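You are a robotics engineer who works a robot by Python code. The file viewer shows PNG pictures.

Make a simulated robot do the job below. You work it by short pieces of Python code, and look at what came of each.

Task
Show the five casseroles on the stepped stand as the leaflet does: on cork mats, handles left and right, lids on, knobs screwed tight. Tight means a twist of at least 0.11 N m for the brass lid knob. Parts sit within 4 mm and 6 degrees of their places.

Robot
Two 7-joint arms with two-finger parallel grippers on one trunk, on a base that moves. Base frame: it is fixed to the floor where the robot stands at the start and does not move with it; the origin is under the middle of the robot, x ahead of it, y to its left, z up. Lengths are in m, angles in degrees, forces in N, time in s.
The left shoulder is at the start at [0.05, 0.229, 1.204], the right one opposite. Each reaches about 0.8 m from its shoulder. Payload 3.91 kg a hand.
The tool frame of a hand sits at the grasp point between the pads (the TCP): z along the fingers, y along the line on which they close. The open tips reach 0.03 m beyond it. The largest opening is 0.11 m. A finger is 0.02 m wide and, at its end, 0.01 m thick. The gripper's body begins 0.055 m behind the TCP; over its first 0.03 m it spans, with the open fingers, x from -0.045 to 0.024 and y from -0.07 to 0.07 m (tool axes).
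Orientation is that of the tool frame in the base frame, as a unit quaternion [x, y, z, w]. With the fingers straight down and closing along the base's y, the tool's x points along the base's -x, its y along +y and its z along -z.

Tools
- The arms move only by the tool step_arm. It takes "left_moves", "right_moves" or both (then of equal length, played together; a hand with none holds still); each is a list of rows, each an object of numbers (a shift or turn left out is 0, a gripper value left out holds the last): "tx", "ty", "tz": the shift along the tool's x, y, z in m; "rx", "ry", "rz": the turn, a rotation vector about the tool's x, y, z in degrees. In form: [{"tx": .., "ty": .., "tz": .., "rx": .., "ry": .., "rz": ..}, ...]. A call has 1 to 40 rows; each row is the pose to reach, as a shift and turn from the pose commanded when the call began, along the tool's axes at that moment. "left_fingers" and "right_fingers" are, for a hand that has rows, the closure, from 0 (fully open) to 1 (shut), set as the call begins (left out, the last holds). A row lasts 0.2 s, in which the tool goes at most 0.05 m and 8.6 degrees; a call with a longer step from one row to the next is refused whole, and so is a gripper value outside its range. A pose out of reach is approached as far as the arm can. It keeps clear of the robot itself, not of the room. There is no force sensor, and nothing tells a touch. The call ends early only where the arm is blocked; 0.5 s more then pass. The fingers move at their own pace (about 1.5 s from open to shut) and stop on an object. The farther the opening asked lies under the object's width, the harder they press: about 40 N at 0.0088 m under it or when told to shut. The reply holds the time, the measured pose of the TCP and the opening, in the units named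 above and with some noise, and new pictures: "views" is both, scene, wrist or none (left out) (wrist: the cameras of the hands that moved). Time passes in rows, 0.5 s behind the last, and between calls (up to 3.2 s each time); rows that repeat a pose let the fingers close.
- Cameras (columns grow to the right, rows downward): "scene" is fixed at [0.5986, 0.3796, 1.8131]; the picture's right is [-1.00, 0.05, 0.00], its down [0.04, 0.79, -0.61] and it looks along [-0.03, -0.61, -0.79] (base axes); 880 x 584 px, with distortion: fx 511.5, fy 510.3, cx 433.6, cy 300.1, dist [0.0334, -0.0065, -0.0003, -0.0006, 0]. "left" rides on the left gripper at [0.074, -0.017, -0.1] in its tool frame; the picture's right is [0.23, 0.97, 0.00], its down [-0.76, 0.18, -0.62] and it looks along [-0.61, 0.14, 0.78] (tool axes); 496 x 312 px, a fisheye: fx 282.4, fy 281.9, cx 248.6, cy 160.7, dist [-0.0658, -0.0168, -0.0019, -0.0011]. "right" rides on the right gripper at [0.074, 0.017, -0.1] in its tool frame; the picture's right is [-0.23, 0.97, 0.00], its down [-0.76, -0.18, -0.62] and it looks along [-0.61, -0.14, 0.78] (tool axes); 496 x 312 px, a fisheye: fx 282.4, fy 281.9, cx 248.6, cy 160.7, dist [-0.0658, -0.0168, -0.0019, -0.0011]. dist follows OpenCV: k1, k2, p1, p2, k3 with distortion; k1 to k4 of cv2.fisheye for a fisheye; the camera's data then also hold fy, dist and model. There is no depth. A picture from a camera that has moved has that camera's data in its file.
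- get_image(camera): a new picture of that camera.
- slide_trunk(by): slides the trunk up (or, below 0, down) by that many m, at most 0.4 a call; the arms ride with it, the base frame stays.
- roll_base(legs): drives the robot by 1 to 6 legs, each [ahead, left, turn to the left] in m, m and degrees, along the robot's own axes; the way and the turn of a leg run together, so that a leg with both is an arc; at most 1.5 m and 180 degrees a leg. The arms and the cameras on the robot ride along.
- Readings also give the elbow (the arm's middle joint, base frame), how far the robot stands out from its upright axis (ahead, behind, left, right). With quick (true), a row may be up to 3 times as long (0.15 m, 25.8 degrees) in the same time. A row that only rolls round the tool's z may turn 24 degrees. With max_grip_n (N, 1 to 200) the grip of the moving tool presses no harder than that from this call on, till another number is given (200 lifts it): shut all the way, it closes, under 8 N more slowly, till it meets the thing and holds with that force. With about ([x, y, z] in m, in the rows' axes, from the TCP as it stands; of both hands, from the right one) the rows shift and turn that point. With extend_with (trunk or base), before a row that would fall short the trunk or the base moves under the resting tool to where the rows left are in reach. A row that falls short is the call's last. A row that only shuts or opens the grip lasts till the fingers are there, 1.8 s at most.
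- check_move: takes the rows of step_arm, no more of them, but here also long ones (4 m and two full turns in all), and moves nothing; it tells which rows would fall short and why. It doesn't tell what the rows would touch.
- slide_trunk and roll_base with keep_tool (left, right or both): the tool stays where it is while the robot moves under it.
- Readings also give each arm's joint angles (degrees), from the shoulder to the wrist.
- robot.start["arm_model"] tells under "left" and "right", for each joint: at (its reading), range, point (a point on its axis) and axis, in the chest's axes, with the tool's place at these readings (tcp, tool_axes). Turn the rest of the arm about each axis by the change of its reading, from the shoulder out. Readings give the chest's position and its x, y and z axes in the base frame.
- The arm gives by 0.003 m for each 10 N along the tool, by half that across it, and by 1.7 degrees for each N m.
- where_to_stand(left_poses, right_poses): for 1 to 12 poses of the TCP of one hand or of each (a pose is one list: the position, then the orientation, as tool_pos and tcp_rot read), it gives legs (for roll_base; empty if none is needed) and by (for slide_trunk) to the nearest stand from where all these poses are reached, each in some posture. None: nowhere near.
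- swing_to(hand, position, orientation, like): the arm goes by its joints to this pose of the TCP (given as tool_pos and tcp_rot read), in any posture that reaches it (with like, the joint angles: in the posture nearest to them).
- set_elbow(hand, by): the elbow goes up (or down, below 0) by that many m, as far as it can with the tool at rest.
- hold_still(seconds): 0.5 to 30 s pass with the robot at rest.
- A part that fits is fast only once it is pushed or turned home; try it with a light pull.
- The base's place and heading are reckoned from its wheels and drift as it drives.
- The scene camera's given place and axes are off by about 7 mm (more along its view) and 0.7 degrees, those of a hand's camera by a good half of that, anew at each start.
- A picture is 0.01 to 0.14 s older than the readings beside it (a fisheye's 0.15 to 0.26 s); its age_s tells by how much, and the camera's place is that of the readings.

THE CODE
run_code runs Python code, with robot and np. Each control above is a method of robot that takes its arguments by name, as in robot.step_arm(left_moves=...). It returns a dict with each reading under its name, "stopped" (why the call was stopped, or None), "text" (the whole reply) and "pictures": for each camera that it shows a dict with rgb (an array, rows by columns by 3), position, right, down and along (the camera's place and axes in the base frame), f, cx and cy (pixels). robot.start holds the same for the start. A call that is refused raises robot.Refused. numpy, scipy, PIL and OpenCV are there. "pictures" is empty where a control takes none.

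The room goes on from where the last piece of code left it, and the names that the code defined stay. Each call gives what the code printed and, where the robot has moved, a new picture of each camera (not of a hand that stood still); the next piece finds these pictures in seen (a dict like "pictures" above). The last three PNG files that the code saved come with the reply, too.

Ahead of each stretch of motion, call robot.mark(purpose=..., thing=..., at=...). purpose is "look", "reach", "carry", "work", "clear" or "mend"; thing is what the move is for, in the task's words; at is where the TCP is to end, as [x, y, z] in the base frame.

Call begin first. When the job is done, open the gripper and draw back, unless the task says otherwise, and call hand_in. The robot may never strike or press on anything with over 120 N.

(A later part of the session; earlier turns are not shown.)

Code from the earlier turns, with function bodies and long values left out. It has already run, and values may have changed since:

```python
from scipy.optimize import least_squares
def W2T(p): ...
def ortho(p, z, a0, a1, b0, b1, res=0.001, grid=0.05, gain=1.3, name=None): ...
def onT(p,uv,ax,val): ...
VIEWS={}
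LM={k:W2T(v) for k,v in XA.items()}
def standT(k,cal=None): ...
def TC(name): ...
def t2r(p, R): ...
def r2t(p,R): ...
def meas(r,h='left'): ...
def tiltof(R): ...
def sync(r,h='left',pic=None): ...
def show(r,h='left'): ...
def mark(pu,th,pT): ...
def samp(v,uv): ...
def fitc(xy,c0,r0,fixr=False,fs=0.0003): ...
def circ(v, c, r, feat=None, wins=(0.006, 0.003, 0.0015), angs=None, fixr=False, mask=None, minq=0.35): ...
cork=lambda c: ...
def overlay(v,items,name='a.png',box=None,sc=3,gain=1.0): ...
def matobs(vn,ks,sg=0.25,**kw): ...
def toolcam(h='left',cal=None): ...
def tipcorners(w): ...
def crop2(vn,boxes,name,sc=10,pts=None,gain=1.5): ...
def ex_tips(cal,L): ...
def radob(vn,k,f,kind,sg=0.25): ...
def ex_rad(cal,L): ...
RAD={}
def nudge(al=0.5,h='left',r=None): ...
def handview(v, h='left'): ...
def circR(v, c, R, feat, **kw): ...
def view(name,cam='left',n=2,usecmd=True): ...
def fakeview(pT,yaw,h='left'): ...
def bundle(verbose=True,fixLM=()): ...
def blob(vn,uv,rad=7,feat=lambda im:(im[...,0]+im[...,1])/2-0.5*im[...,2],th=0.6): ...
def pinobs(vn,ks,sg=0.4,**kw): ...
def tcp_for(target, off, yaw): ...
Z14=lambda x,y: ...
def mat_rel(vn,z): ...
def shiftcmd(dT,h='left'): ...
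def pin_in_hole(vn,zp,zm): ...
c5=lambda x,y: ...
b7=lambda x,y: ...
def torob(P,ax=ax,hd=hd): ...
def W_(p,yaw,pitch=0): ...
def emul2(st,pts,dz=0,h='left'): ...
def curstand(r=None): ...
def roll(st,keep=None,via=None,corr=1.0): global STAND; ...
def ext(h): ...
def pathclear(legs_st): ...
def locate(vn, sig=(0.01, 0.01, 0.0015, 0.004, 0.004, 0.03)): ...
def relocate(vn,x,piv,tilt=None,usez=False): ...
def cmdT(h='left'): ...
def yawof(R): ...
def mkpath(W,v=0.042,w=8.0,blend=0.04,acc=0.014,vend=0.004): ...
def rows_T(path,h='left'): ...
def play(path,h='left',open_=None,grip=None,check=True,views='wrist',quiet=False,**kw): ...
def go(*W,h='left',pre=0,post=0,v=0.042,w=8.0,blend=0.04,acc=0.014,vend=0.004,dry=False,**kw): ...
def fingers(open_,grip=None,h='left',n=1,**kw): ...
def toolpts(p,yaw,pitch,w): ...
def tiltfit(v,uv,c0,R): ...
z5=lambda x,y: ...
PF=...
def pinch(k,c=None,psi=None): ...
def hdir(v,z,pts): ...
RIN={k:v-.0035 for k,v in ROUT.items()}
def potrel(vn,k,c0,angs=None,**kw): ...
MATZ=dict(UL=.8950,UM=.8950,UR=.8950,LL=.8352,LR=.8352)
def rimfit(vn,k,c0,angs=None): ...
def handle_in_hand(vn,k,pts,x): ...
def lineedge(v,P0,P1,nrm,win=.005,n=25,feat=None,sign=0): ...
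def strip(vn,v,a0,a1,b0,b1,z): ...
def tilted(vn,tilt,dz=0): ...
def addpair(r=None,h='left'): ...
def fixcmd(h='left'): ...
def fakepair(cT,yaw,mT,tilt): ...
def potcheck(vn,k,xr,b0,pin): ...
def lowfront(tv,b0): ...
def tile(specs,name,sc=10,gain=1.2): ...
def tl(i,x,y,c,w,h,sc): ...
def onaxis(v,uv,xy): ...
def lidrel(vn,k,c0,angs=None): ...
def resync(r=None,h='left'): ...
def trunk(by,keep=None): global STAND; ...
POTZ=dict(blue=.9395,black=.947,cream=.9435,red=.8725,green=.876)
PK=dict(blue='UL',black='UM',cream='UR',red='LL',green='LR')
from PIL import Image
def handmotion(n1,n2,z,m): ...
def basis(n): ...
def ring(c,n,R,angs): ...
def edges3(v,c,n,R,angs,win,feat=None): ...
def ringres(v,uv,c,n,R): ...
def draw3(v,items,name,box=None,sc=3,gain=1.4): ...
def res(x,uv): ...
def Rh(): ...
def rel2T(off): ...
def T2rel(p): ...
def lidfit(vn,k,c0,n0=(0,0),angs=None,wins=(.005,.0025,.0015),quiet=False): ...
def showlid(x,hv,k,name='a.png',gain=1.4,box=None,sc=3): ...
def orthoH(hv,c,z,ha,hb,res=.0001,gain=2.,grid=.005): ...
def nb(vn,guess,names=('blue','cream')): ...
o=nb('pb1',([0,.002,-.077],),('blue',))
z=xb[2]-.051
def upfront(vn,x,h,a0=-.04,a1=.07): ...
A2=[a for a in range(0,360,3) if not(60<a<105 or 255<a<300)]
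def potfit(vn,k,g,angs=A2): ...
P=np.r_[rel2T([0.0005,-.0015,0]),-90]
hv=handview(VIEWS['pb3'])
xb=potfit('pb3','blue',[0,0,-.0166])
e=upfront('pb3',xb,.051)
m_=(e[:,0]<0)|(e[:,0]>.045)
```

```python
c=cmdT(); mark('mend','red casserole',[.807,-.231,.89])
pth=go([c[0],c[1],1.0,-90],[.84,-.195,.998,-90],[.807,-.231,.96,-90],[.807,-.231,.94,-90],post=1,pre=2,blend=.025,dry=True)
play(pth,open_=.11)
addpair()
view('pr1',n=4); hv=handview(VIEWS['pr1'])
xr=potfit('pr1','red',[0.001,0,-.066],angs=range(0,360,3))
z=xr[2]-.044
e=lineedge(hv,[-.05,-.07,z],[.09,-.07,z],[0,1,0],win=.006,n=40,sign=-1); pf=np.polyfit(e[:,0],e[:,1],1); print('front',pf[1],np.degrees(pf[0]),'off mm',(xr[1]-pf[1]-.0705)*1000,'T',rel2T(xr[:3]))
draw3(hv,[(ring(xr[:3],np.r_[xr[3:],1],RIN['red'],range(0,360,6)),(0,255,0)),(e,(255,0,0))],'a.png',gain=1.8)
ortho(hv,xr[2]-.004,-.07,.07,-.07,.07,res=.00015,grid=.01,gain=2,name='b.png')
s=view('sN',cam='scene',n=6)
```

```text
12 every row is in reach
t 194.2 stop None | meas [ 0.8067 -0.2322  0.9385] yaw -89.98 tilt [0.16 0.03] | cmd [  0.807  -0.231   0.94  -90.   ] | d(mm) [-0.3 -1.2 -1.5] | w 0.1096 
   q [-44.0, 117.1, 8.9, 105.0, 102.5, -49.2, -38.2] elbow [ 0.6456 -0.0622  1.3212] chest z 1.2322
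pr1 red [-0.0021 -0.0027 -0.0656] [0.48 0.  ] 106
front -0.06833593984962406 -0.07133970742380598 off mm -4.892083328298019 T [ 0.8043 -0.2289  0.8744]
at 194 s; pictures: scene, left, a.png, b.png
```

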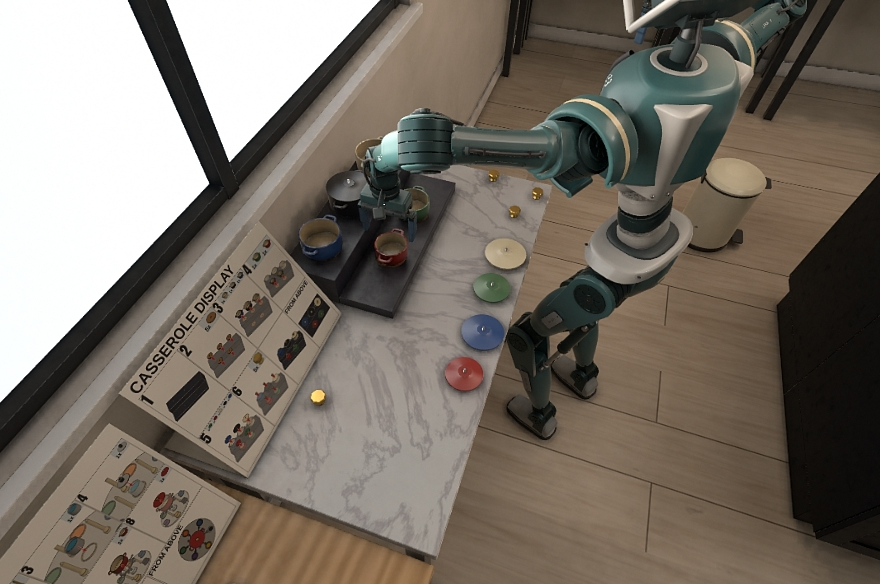

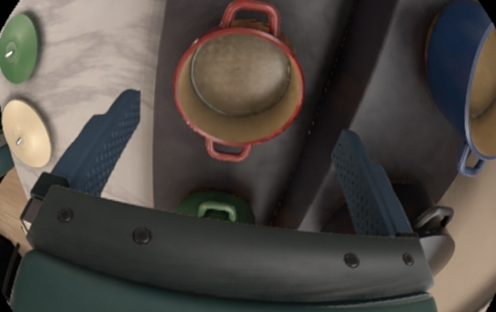

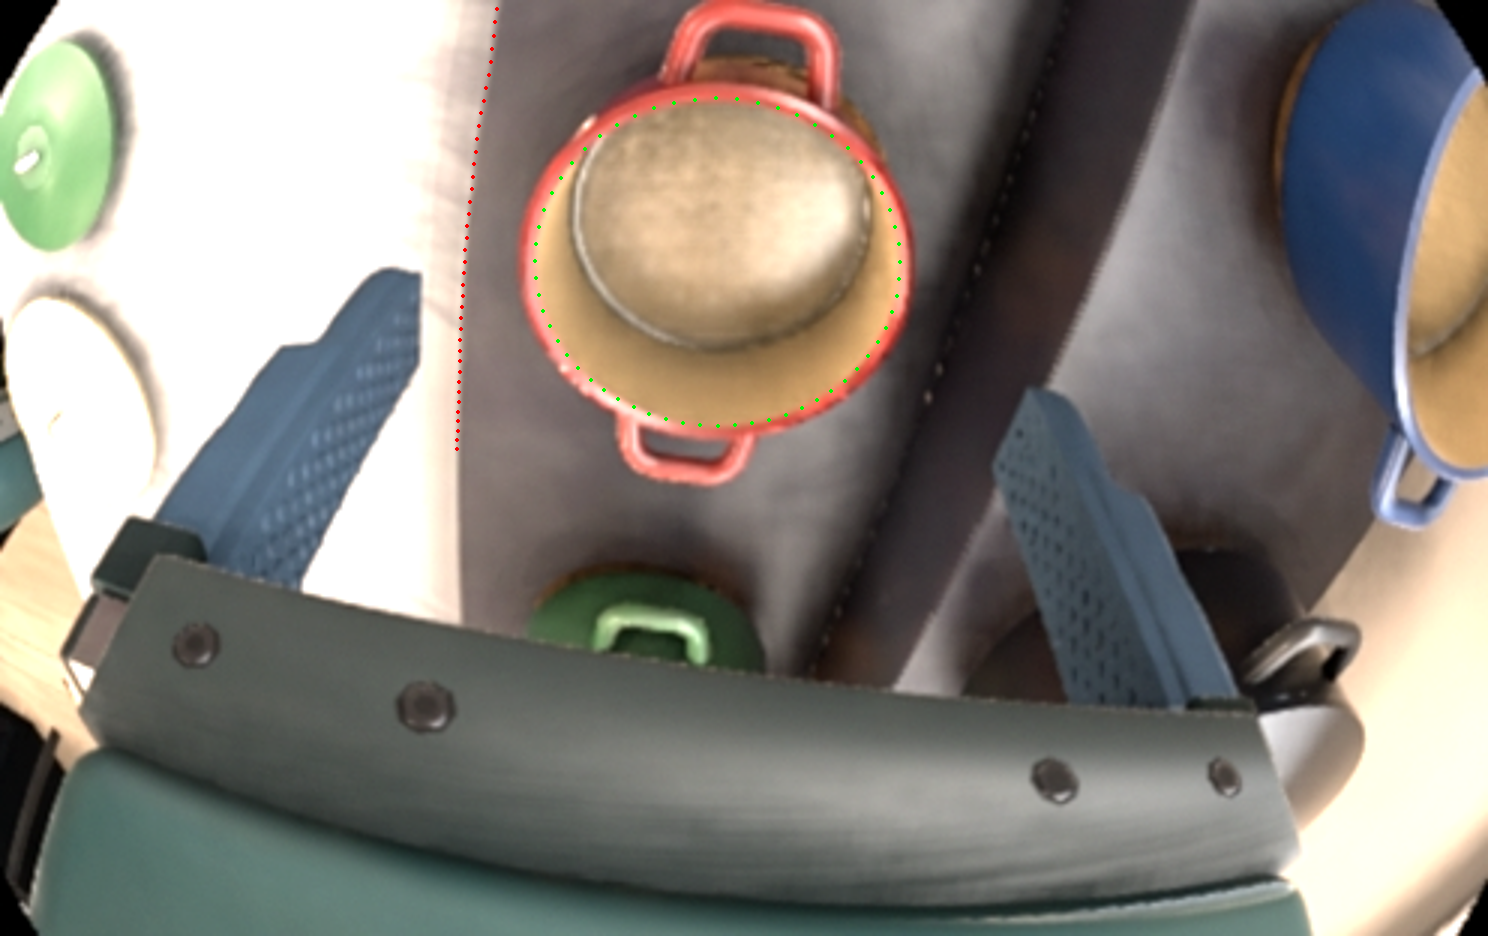

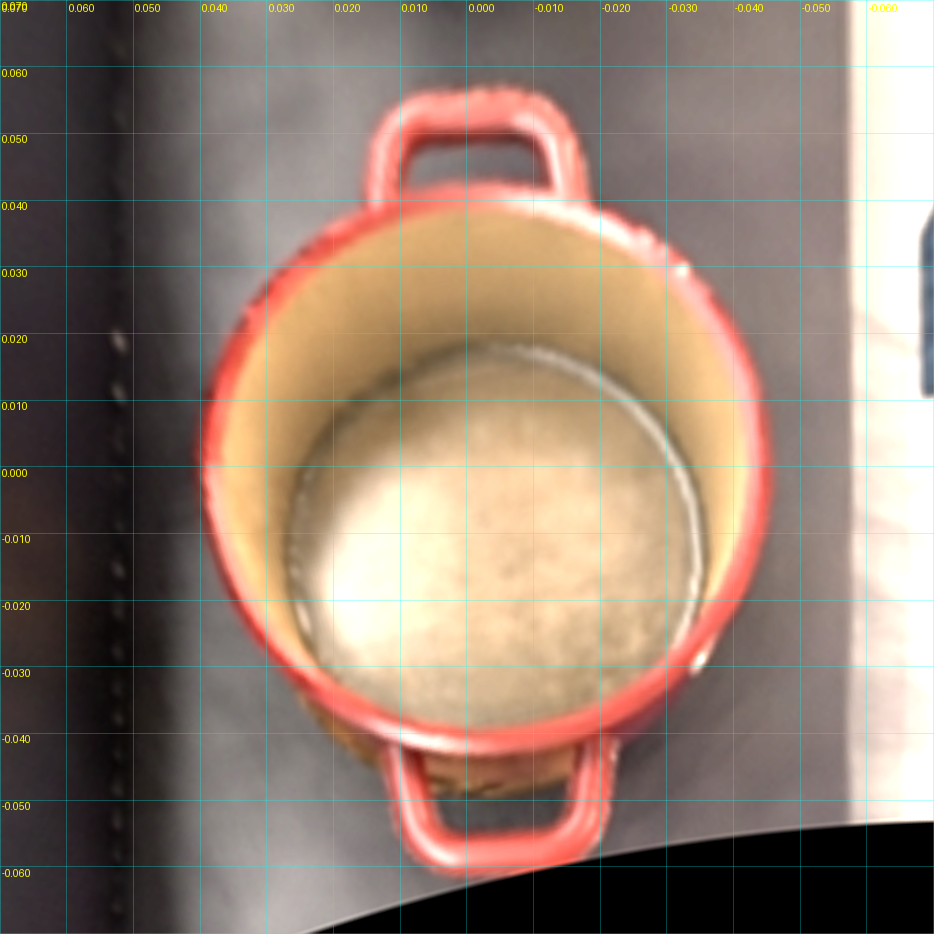

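```python
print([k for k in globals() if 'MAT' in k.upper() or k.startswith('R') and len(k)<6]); print({k:np.round(v,4) for k,v in LM.items()})
hv=handview(VIEWS['pr1']); cam=W2T(hv['position'])
z=xr[2]-.044
e1=lineedge(hv,[-.05,-.069,z],[.09,-.069,z],[0,1,0],win=.004,n=40,sign=-1)
e3=lineedge(hv,[-.05,.068,z+.06],[.01,.068,z+.06],[0,1,0],win=.006,n=30,sign=1)
pts=np.array([(1052,62),(1025,125),(1012,160),(988,245),(977,272),(940,370),(928,398),(903,453),(885,505),(858,565),(838,610),(815,665)])/3-.5+1/6
e2=onT(hv,pts,2,z)
print('front',np.median(e1[:,1]),'base',np.median(e2[:,1]),np.round(e2[:,1],4),'top',np.median(e3[:,1]),np.round(e3[::3,1],4))
s1=(np.median(e1[:,1])-cam[1])/(cam[2]-z); s2=(np.median(e2[:,1])-cam[1])/(cam[2]-z); s3=(np.median(e3[:,1])-cam[1])/(cam[2]-z-.06)
for W in (.1365,.14):
    D=W/(s2-s1); print(W,'step z',cam[2]-D,'front',cam[1]+s1*D,'mid',cam[1]+(s1+s2)/2*D,'riser h',D-s2*D/s3,'pot height',xr[2]-(cam[2]-D))
ortho(hv,z+.006,-.06,.0,-.05,.06,res=.0001,grid=.005,gain=2.5,name='a.png')
```

```text
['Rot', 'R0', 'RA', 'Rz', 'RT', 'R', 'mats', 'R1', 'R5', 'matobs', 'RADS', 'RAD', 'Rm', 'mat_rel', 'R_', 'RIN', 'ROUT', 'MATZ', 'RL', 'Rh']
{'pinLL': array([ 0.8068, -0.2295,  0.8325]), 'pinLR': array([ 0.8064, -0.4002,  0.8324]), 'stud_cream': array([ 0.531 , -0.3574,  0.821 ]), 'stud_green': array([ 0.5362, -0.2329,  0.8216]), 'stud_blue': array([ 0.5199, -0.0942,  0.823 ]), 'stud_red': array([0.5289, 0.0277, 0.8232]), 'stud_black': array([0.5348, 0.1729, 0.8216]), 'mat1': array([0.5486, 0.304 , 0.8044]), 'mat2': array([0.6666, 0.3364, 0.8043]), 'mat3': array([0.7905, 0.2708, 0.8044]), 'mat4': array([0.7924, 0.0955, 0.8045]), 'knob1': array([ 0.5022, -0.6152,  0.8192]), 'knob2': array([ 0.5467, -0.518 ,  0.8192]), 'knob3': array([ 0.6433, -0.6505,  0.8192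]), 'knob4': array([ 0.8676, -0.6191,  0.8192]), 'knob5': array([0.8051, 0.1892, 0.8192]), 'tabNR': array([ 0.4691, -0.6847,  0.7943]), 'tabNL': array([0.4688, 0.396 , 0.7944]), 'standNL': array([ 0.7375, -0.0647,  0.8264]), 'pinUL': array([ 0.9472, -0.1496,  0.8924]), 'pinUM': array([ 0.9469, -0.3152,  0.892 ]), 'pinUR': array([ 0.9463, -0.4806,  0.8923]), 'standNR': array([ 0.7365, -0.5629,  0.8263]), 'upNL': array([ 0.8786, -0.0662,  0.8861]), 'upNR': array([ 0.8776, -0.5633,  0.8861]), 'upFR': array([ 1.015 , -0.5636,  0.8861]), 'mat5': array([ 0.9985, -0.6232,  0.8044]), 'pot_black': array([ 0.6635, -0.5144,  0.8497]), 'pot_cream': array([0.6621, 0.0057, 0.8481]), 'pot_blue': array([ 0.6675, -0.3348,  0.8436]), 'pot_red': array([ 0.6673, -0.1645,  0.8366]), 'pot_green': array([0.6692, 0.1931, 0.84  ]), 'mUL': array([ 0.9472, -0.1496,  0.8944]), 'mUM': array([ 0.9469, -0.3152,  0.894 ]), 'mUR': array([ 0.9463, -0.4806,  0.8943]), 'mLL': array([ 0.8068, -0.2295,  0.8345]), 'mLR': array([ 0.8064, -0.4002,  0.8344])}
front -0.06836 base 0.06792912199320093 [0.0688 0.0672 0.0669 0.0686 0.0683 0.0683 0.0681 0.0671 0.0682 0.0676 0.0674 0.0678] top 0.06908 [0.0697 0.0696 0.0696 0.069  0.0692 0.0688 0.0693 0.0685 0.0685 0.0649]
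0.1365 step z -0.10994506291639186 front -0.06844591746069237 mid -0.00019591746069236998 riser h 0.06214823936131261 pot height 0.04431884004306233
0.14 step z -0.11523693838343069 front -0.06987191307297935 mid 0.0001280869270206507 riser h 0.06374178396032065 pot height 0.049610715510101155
at 194 s; pictures: a.png
```

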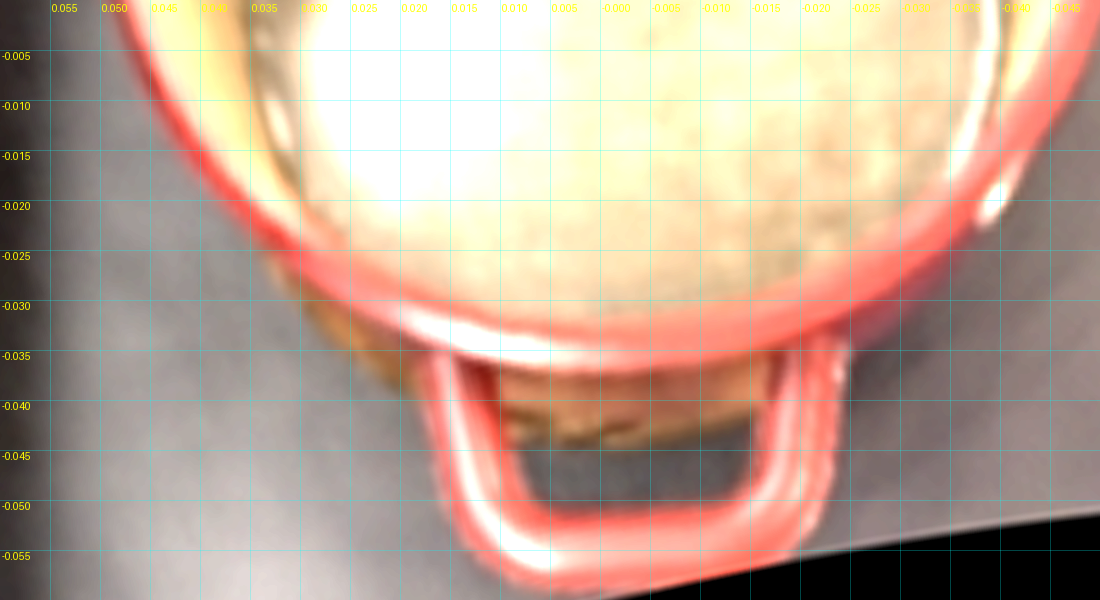

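```python
for vn,xb_ in (('pb3',np.array([.0001,.0001,-.0162])),('pb1',np.array([.0004,.0025,-.0743]))):
    hv=handview(VIEWS[vn]); z=xb_[2]-.051
    e=lineedge(hv,[-.05,-.070,z],[-.005,-.070,z],[0,1,0],win=.004,n=20,sign=1); e2=lineedge(hv,[-.065,.066,z],[-.02,.066,z],[0,1,0],win=.007,n=20,sign=1)
    print(vn,np.median(e[:,1]),np.median(e2[:,1]),'mid',(np.median(e[:,1])+np.median(e2[:,1]))/2,'pot',xb_[1])
hv=handview(VIEWS['pb3']); ortho(hv,-.0672,-.10,.0,-.09,.09,res=.00012,grid=.01,gain=2.5,name='a.png')
tv=TC('sN')
for k in ('blue','red'):
    pin=LM['pin'+PK[k]]
    for dz in (0,.002):
        f=circ(tv,[pin[0],pin[1],POTZ[k]+dz],RIN[k],PF[k],wins=(.006,.004,.003),fixr=False); print(k,dz,np.round((f['c'][:2]-pin[:2])*1000,1),'r',round(f['r'],4),f['n'])
print(RAD,MATZ)
print([ (k,v['cam'],np.round(r2t(*v['read'])[0],3).tolist()) for k,v in VIEWS.items() if v['cam']=='left' and abs(r2t(*v['read'])[0][0]-.93)<.06])
```

```text
pb3 -0.07 0.06502000000000001 mid -0.002489999999999999 pot 0.0001
pb1 -0.07016 0.06593 mid -0.002114999999999999 pot 0.0025
blue 0 [ 2.9 -1.1] r 0.0459 87
blue 0.002 [1.7 0.6] r 0.0458 87
red 0 [-1.9 -3. ] r 0.0396 80
red 0.002 [-2.8 -1.3] r 0.0395 80
{'mat': np.float64(0.040111342862606765)} {'UL': 0.895, 'UM': 0.895, 'UR': 0.895, 'LL': 0.8352, 'LR': 0.8352}
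Traceback (most recent call last):
  File "code130", line 12, in <module>
    print([ (k,v['cam'],np.round(r2t(*v['read'])[0],3).tolist()) for k,v in VIEWS.items() if v['cam']=='left' and abs(r2t(*v['read'])[0][0]-.93)<.06])
                                                                                                                           ~^^^^^^^^
KeyError: 'read'
at 194 s; pictures: a.png
```

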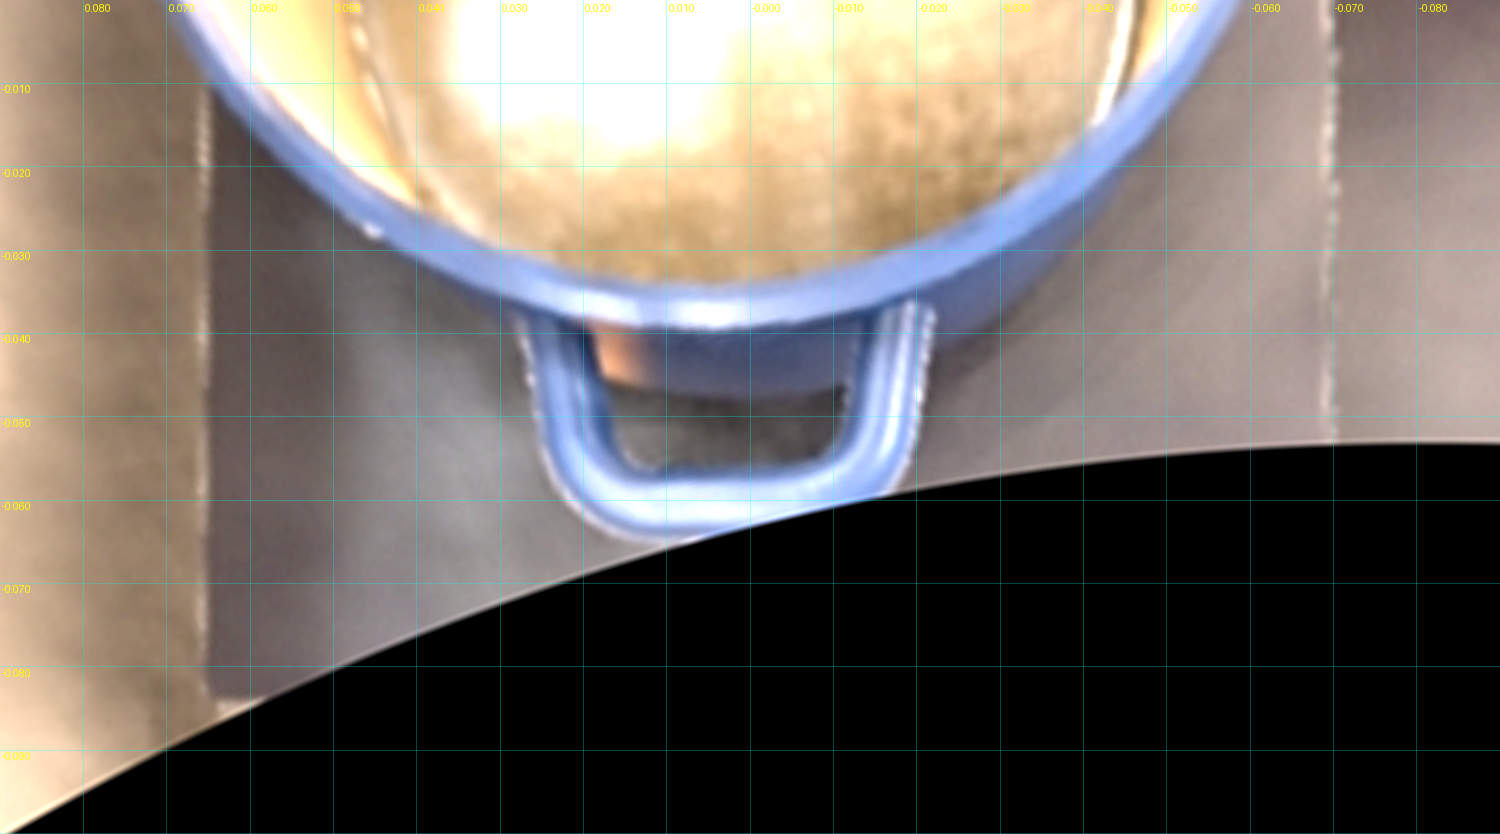

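```python
P=np.r_[rel2T([xr[0],-.0002,xr[2]+.015]),-90]; mark('mend','red casserole',P)
go(P,post=1,v=.022,acc=.01,open_=.099)
view('pr2',n=2); x2=potfit('pr2','red',[0,-.0025,-.015])
def lowmid(vn,x,h):
    hv=handview(VIEWS[vn]); z=x[2]-h; cam=W2T(hv['position'])
    e1=lineedge(hv,[-.05,-.07,z],[-.005,-.07,z],[0,1,0],win=.006,n=20,sign=-1); f=np.median(e1[:,1]); print('front',round(f,4),'pot from mid mm %.1f'%((x[1]-f-.07)*1000)); return f
f=lowmid('pr2',x2,.0496)
draw3(handview(VIEWS['pr2']),[(ring(x2[:3],np.r_[x2[3:],1],RIN['red'],range(0,360,6)),(0,255,0))],'a.png',gain=1.8)
```

```text
t 195.5 stop None | meas [ 0.806  -0.2303  0.8903] yaw -89.98 tilt [-0.1   0.06] | cmd [  0.8068  -0.2289   0.8894 -90.    ] | d(mm) [-0.8 -1.4  0.9] | w 0.1008 
   q [-56.4, 119.0, 12.6, 100.8, 101.5, -41.9, -37.7] elbow [ 0.6679 -0.0811  1.3014] chest z 1.2322
pr2 red [ 0.002  -0.0036 -0.018 ] [-0.  0.] 81
front -0.071 pot from mid mm -2.7
at 196 s; pictures: scene, left, a.png
```

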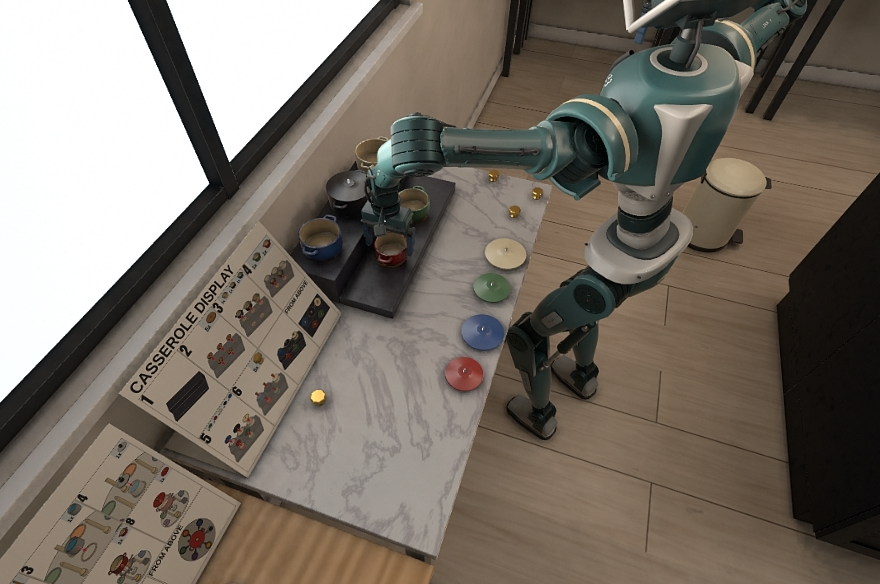

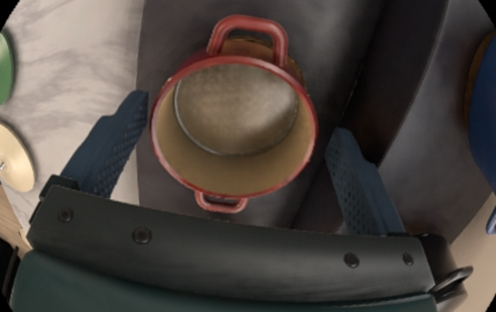

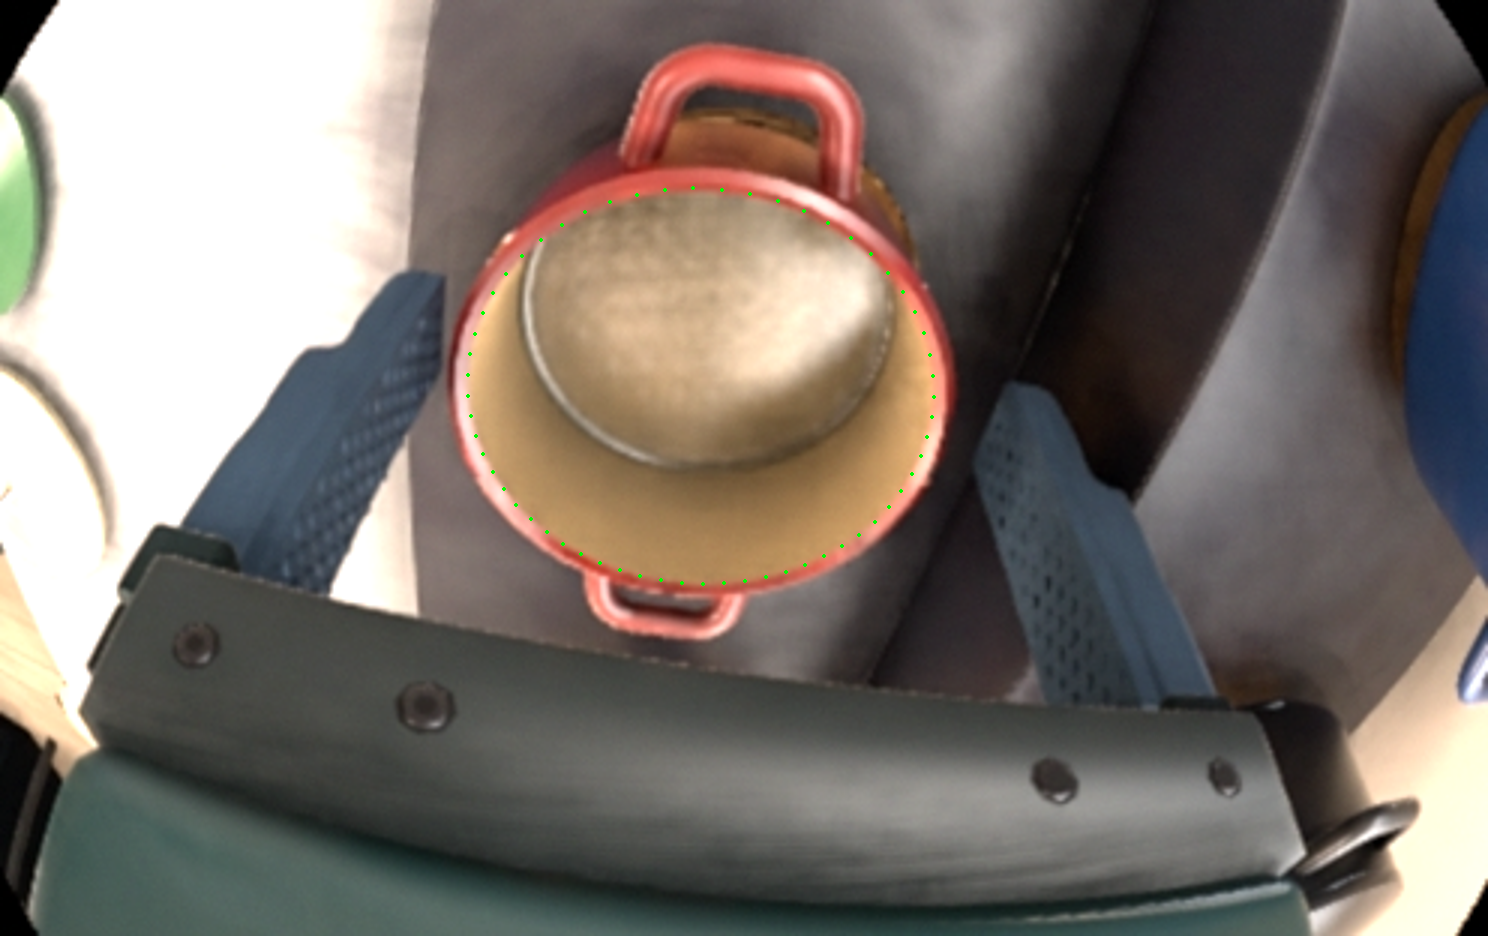

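```python
P=np.r_[rel2T([0,-.001,0]),-90]; mark('mend','red casserole',P+[0,.002,0,0])
play(np.array([P,P,P,P+[0,.001,0,0],P+[0,.002,0,0],P+[0,.002,0,0]]),open_=0.0,grip=15)
view('pr3',n=4); x3=potfit('pr3','red',[0.002,0,-.018]); f=lowmid('pr3',x3,.0496)
ims=[np.array(ortho(handview(VIEWS[vn]),x[2]-.0466,-.055,-.015,-.05,.05,res=.0001,grid=.005,gain=2.5))[:400,:1000] for vn,x in (('pr2',x2),('pr3',x3))]
Image.fromarray(np.vstack(ims)).save('a.png')
s=view('sO',cam='scene',n=6); tv=TC('sO'); pin=LM['pinLL']
f=circ(tv,[pin[0],pin[1],POTZ['red']],RIN['red'],PF['red'],wins=(.006,.004,.003),fixr=True); print(np.round((f['c'][:2]-pin[:2])*1000,1),f['n'])
```

```text
t 197.2 stop None | meas [ 0.8029 -0.2267  0.8891] yaw -89.98 tilt [-0.1   0.06] | cmd [  0.8058  -0.2269   0.8894 -90.    ] | d(mm) [-2.9  0.2 -0.3] | w 0.0817 
   q [-56.0, 118.6, 12.2, 101.1, 101.0, -41.9, -37.6] elbow [ 0.6655 -0.0766  1.2986] chest z 1.2322
pr3 red [ 0.0011 -0.002  -0.0113] [ 0.   -0.03] 41
front -0.0677 pot from mid mm -4.3
[ 1.3 -2.2] 44
at 197 s; pictures: scene, left, a.png
```

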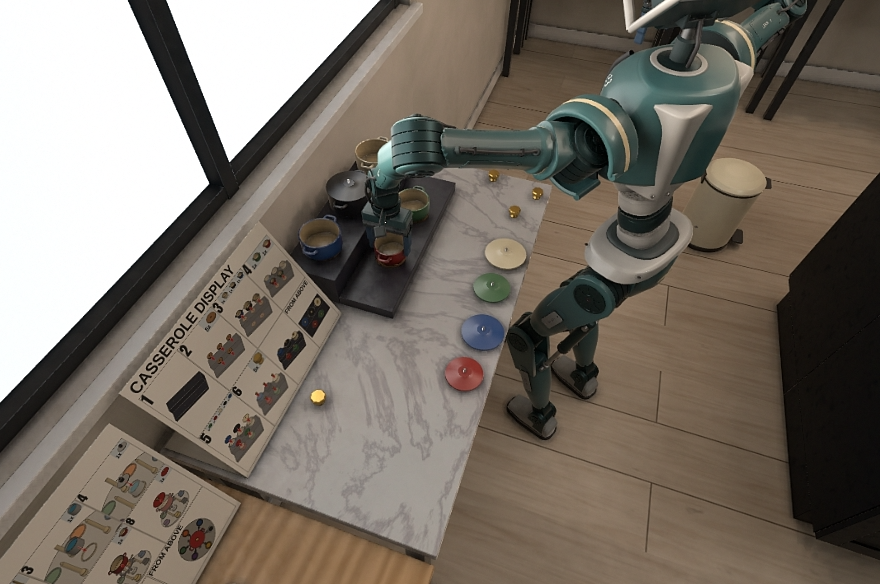

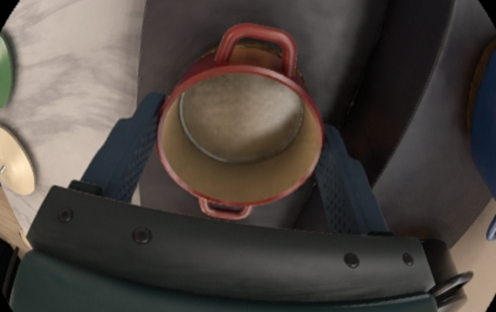

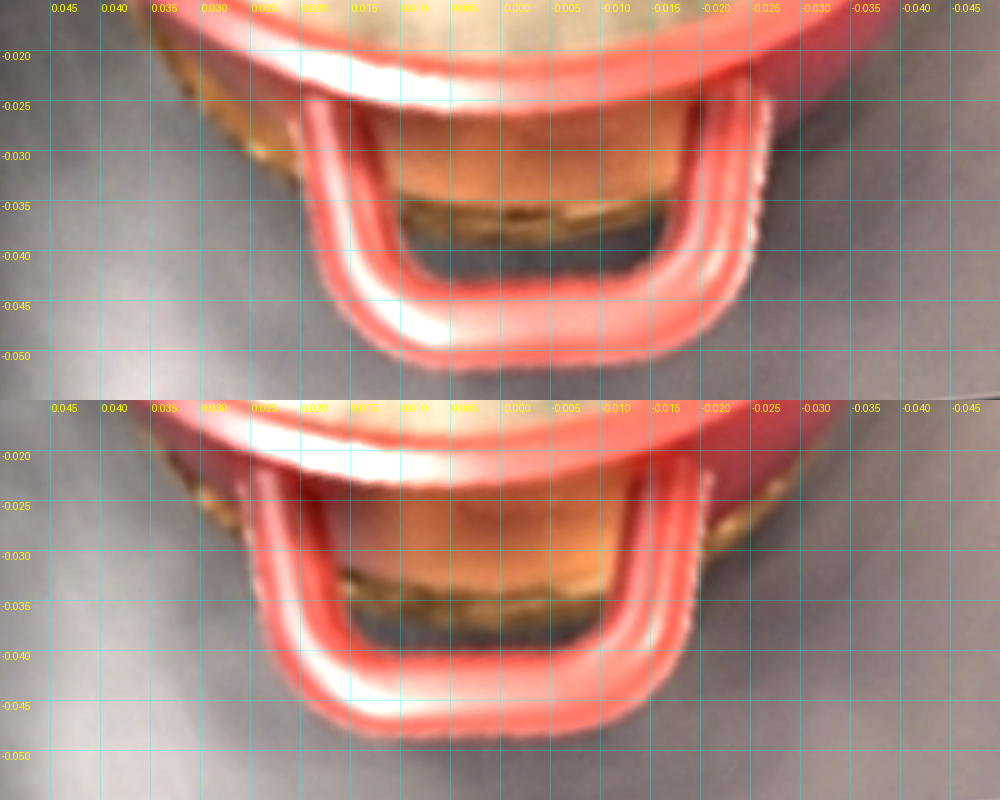

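```python
hv=handview(VIEWS['pr3'])
x=np.r_[.003,0,-.017,0,0]
for win in (.003,.0015,.001):
    uv=edges3(hv,x[:3],np.r_[x[3:],1],RIN['red'],range(0,360,3),win,PF['red']); o_=least_squares(lambda x:np.r_[ringres(hv,uv,x[:3],np.r_[x[3:],1],RIN['red']),x[3:]*.1],x,loss='cauchy',f_scale=.0003,x_scale=[.001]*3+[.02]*2); x=o_.x
print(x,(abs(o_.fun)<.0004).sum()); x3=x; lowmid('pr3',x3,.0496)
draw3(hv,[(ring(x3[:3],np.r_[x3[3:],1],RIN['red'],range(0,360,6)),(0,255,0))],'a.png',gain=1.8)
ims=[np.array(ortho(handview(VIEWS[vn]),-.018-.0466,-.055,-.015,-.05,.05,res=.0001,grid=.005,gain=2.5))[:400,:1000] for vn in ('pr2','pr3')]
Image.fromarray(np.vstack(ims)).save('b.png')
```

```text
[ 0.0046  0.0003 -0.0153 -0.0018 -0.0007] 110
front -0.069 pot from mid mm -0.6
at 197 s; pictures: a.png, b.png
```

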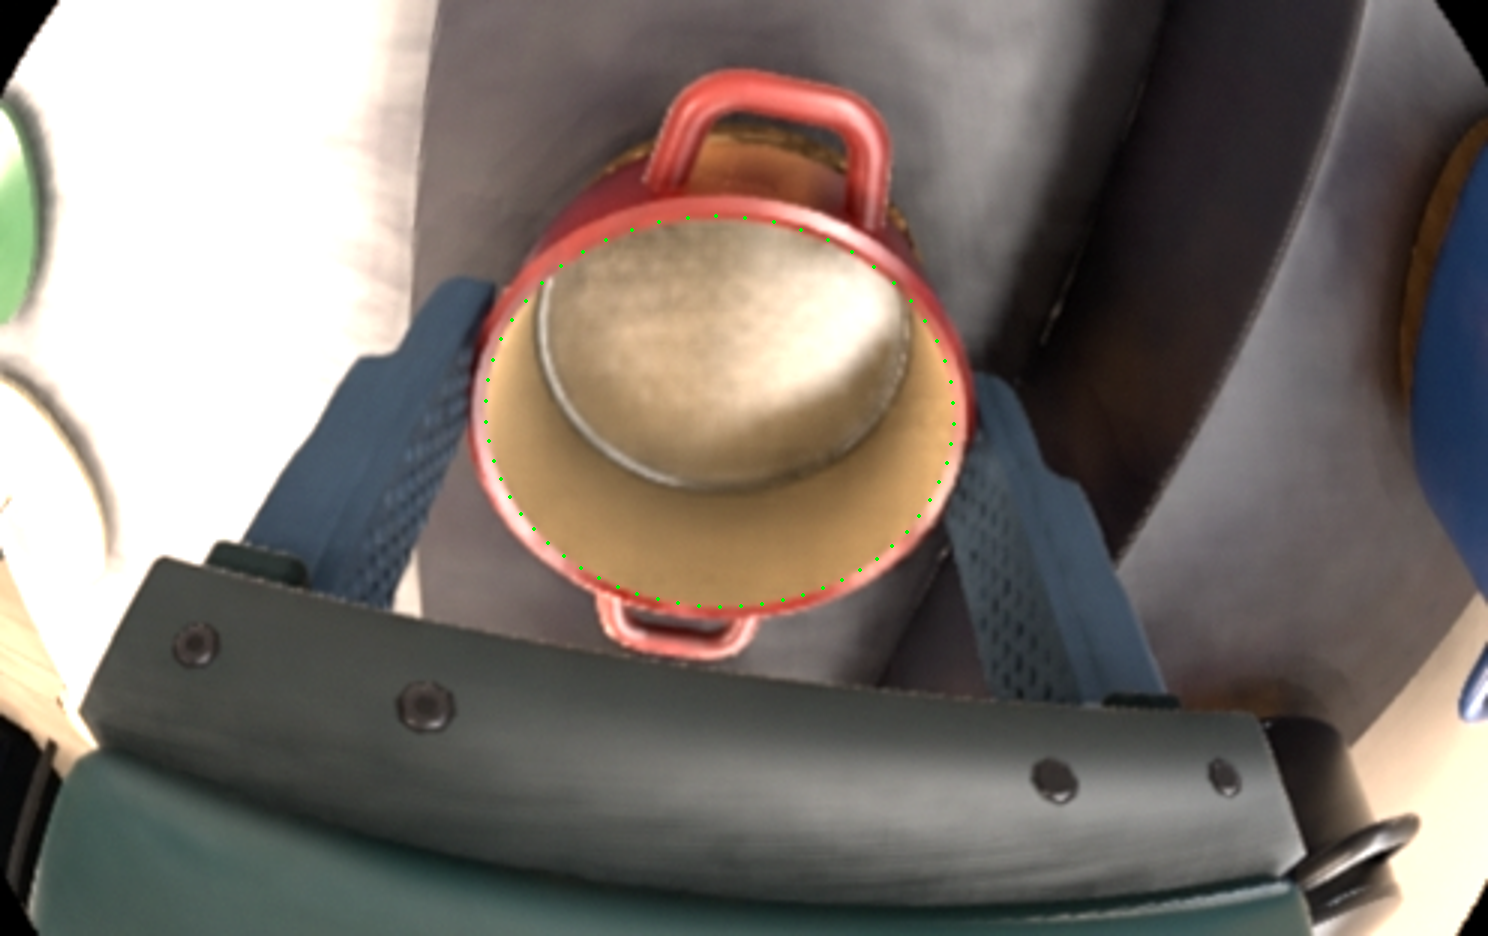

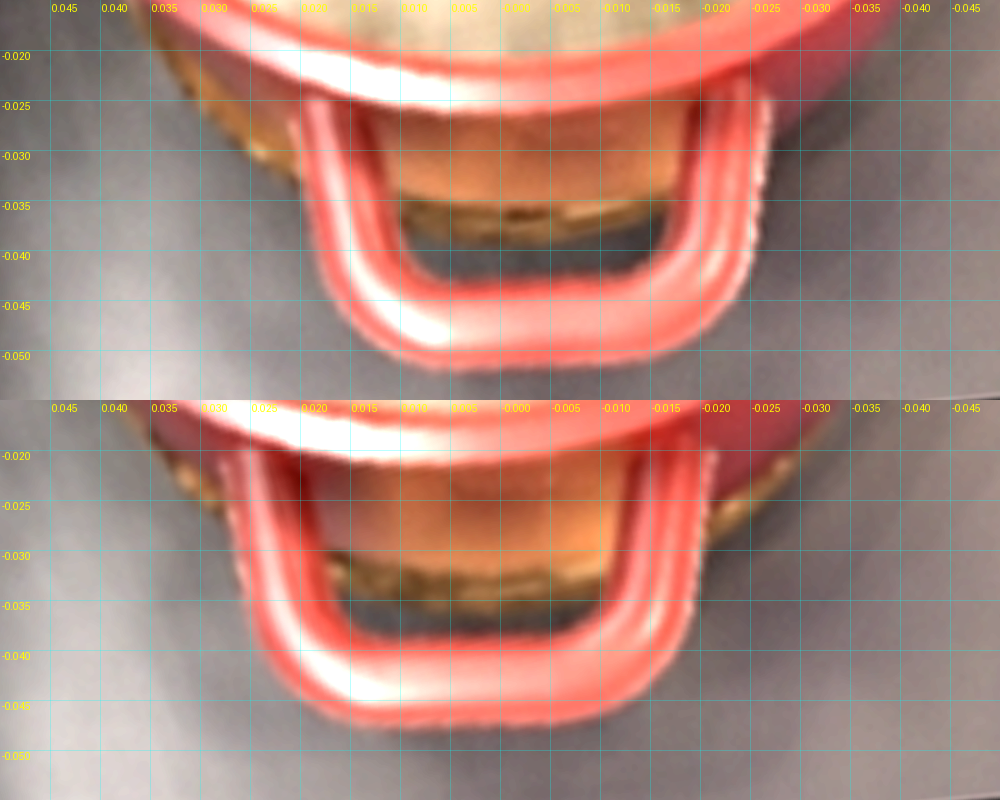

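```python
c=cmdT(); P=np.r_[c[0]+.0004,c[1]+.0014,c[2],-90]; mark('mend','red casserole',P)
go(P,post=1)
view('pr4',n=4); hv=handview(VIEWS['pr4'])
def potfit2(vn,k,g,angs=range(0,360,3),wins=(.003,.0015,.001)):
    hv=handview(VIEWS[vn]); x=np.r_[g,0,0]
    for win in wins:
        uv=edges3(hv,x[:3],np.r_[x[3:],1],RIN[k],angs,win,PF[k]); o_=least_squares(lambda x:np.r_[ringres(hv,uv,x[:3],np.r_[x[3:],1],RIN[k]),x[3:]*.1],x,loss='cauchy',f_scale=.0003,x_scale=[.001]*3+[.02]*2); x=o_.x
    print(vn,k,np.round(x[:3],4),np.round(np.degrees(x[3:]),2),(abs(o_.fun)<.0004).sum()); return x
x4=potfit2('pr4','red',x3[:3]); lowmid('pr4',x4,.0496)
ims=[np.array(ortho(handview(VIEWS[vn]),-.018-.0466,-.055,-.015,-.05,.05,res=.0001,grid=.005,gain=2.5))[:400,:1000] for vn in ('pr3','pr4')]
Image.fromarray(np.vstack(ims)).save('b.png')
```

```text
t 198.1 stop None | meas [ 0.8057 -0.2259  0.8901] yaw -89.98 tilt [-0.1   0.06] | cmd [  0.8062  -0.2255   0.8894 -90.    ] | d(mm) [-0.5 -0.4  0.7] | w 0.0816 
   q [-56.0, 118.4, 12.2, 100.9, 101.1, -42.0, -38.2] elbow [ 0.6674 -0.0778  1.2988] chest z 1.2322
pr4 red [ 0.0046  0.0003 -0.0153] [-0.18 -0.04] 106
front -0.0701 pot from mid mm 0.4
at 198 s; pictures: scene, b.png
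```

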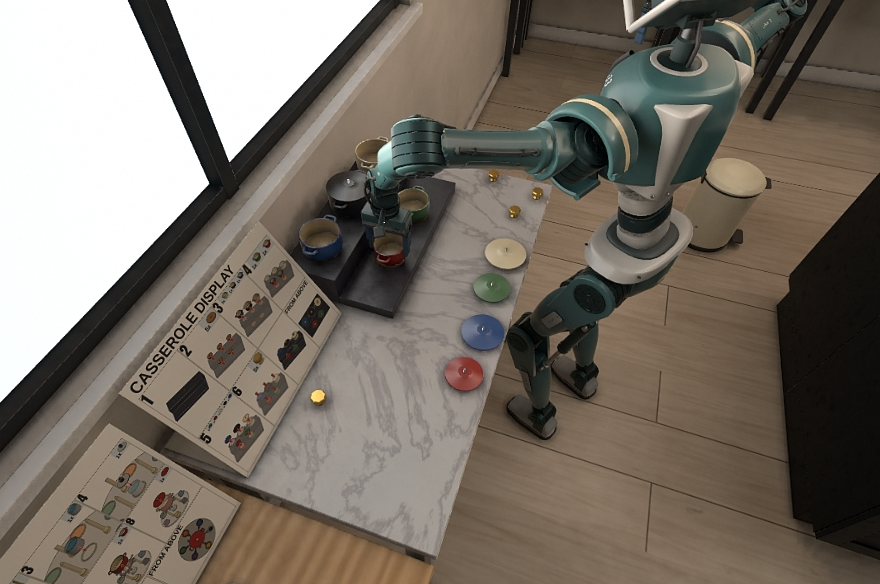

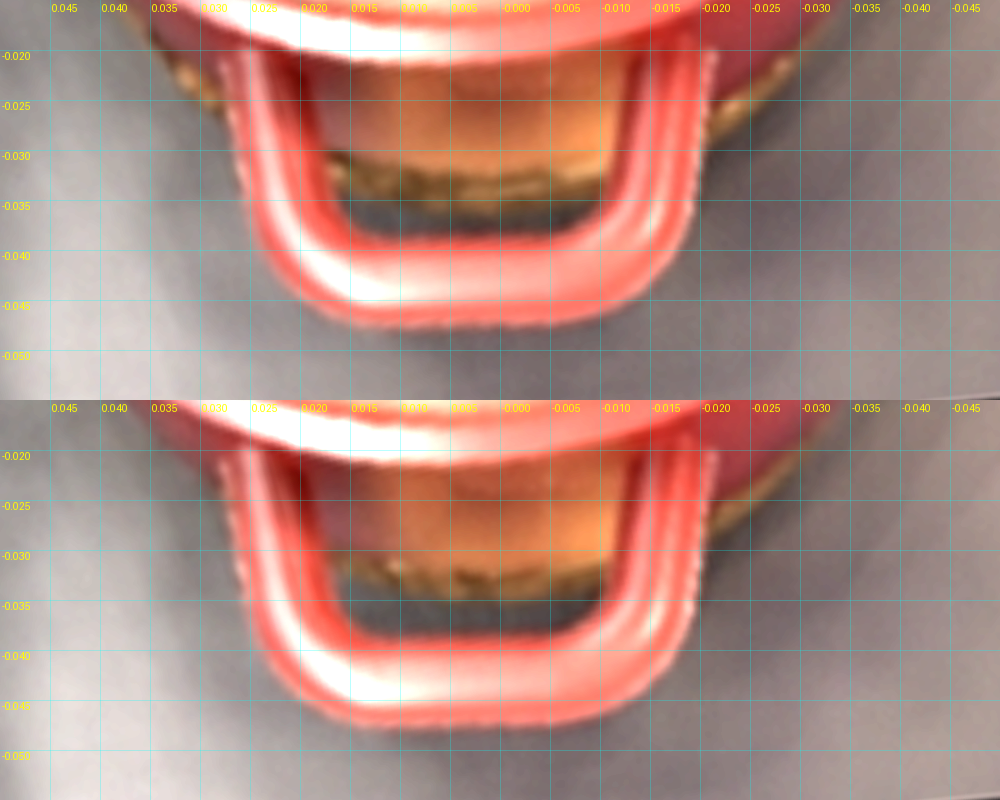

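```python
c=cmdT(); mark('mend','green casserole',[.807,-.399,.893])
pth=go([c[0],c[1],.94,-90],[.8075,-.398,.94,-90],post=1,pre=2,blend=.025,dry=True)
play(pth,open_=.104)
addpair()
view('pg1',n=4); hv=handview(VIEWS['pg1'])
xg=potfit2('pg1','green',[0.001,0,-.062],wins=(.005,.002,.001))
z=xg[2]-.052; cam=W2T(hv['position'])
e1=lineedge(hv,[-.05,-.07,z],[.07,-.07,z],[0,1,0],win=.005,n=40,sign=-1); print('front',np.median(e1[:,1]))
draw3(hv,[(ring(xg[:3],np.r_[xg[3:],1],RIN['green'],range(0,360,6)),(0,255,0)),(e1,(255,0,0))],'a.png',gain=1.8)
ortho(hv,z,-.07,.07,-.08,.08,res=.00015,grid=.01,gain=3,name='b.png')
```

```text
11 every row is in reach
t 200.6 stop None | meas [ 0.8059 -0.3985  0.9388] yaw -90.14 tilt [-0.1   0.06] | cmd [  0.8075  -0.398    0.94   -90.    ] | d(mm) [-1.6 -0.5 -1.2] | w 0.1038 
   q [-63.0, 142.1, 28.6, 97.9, 111.7, -46.3, -22.0] elbow [ 0.704  -0.2002  1.3305] chest z 1.2342
pg1 green [ 0.003   0.002  -0.0623] [ 0.93 -0.08] 121
front -0.0699
at 201 s; pictures: scene, left, a.png, b.png
```

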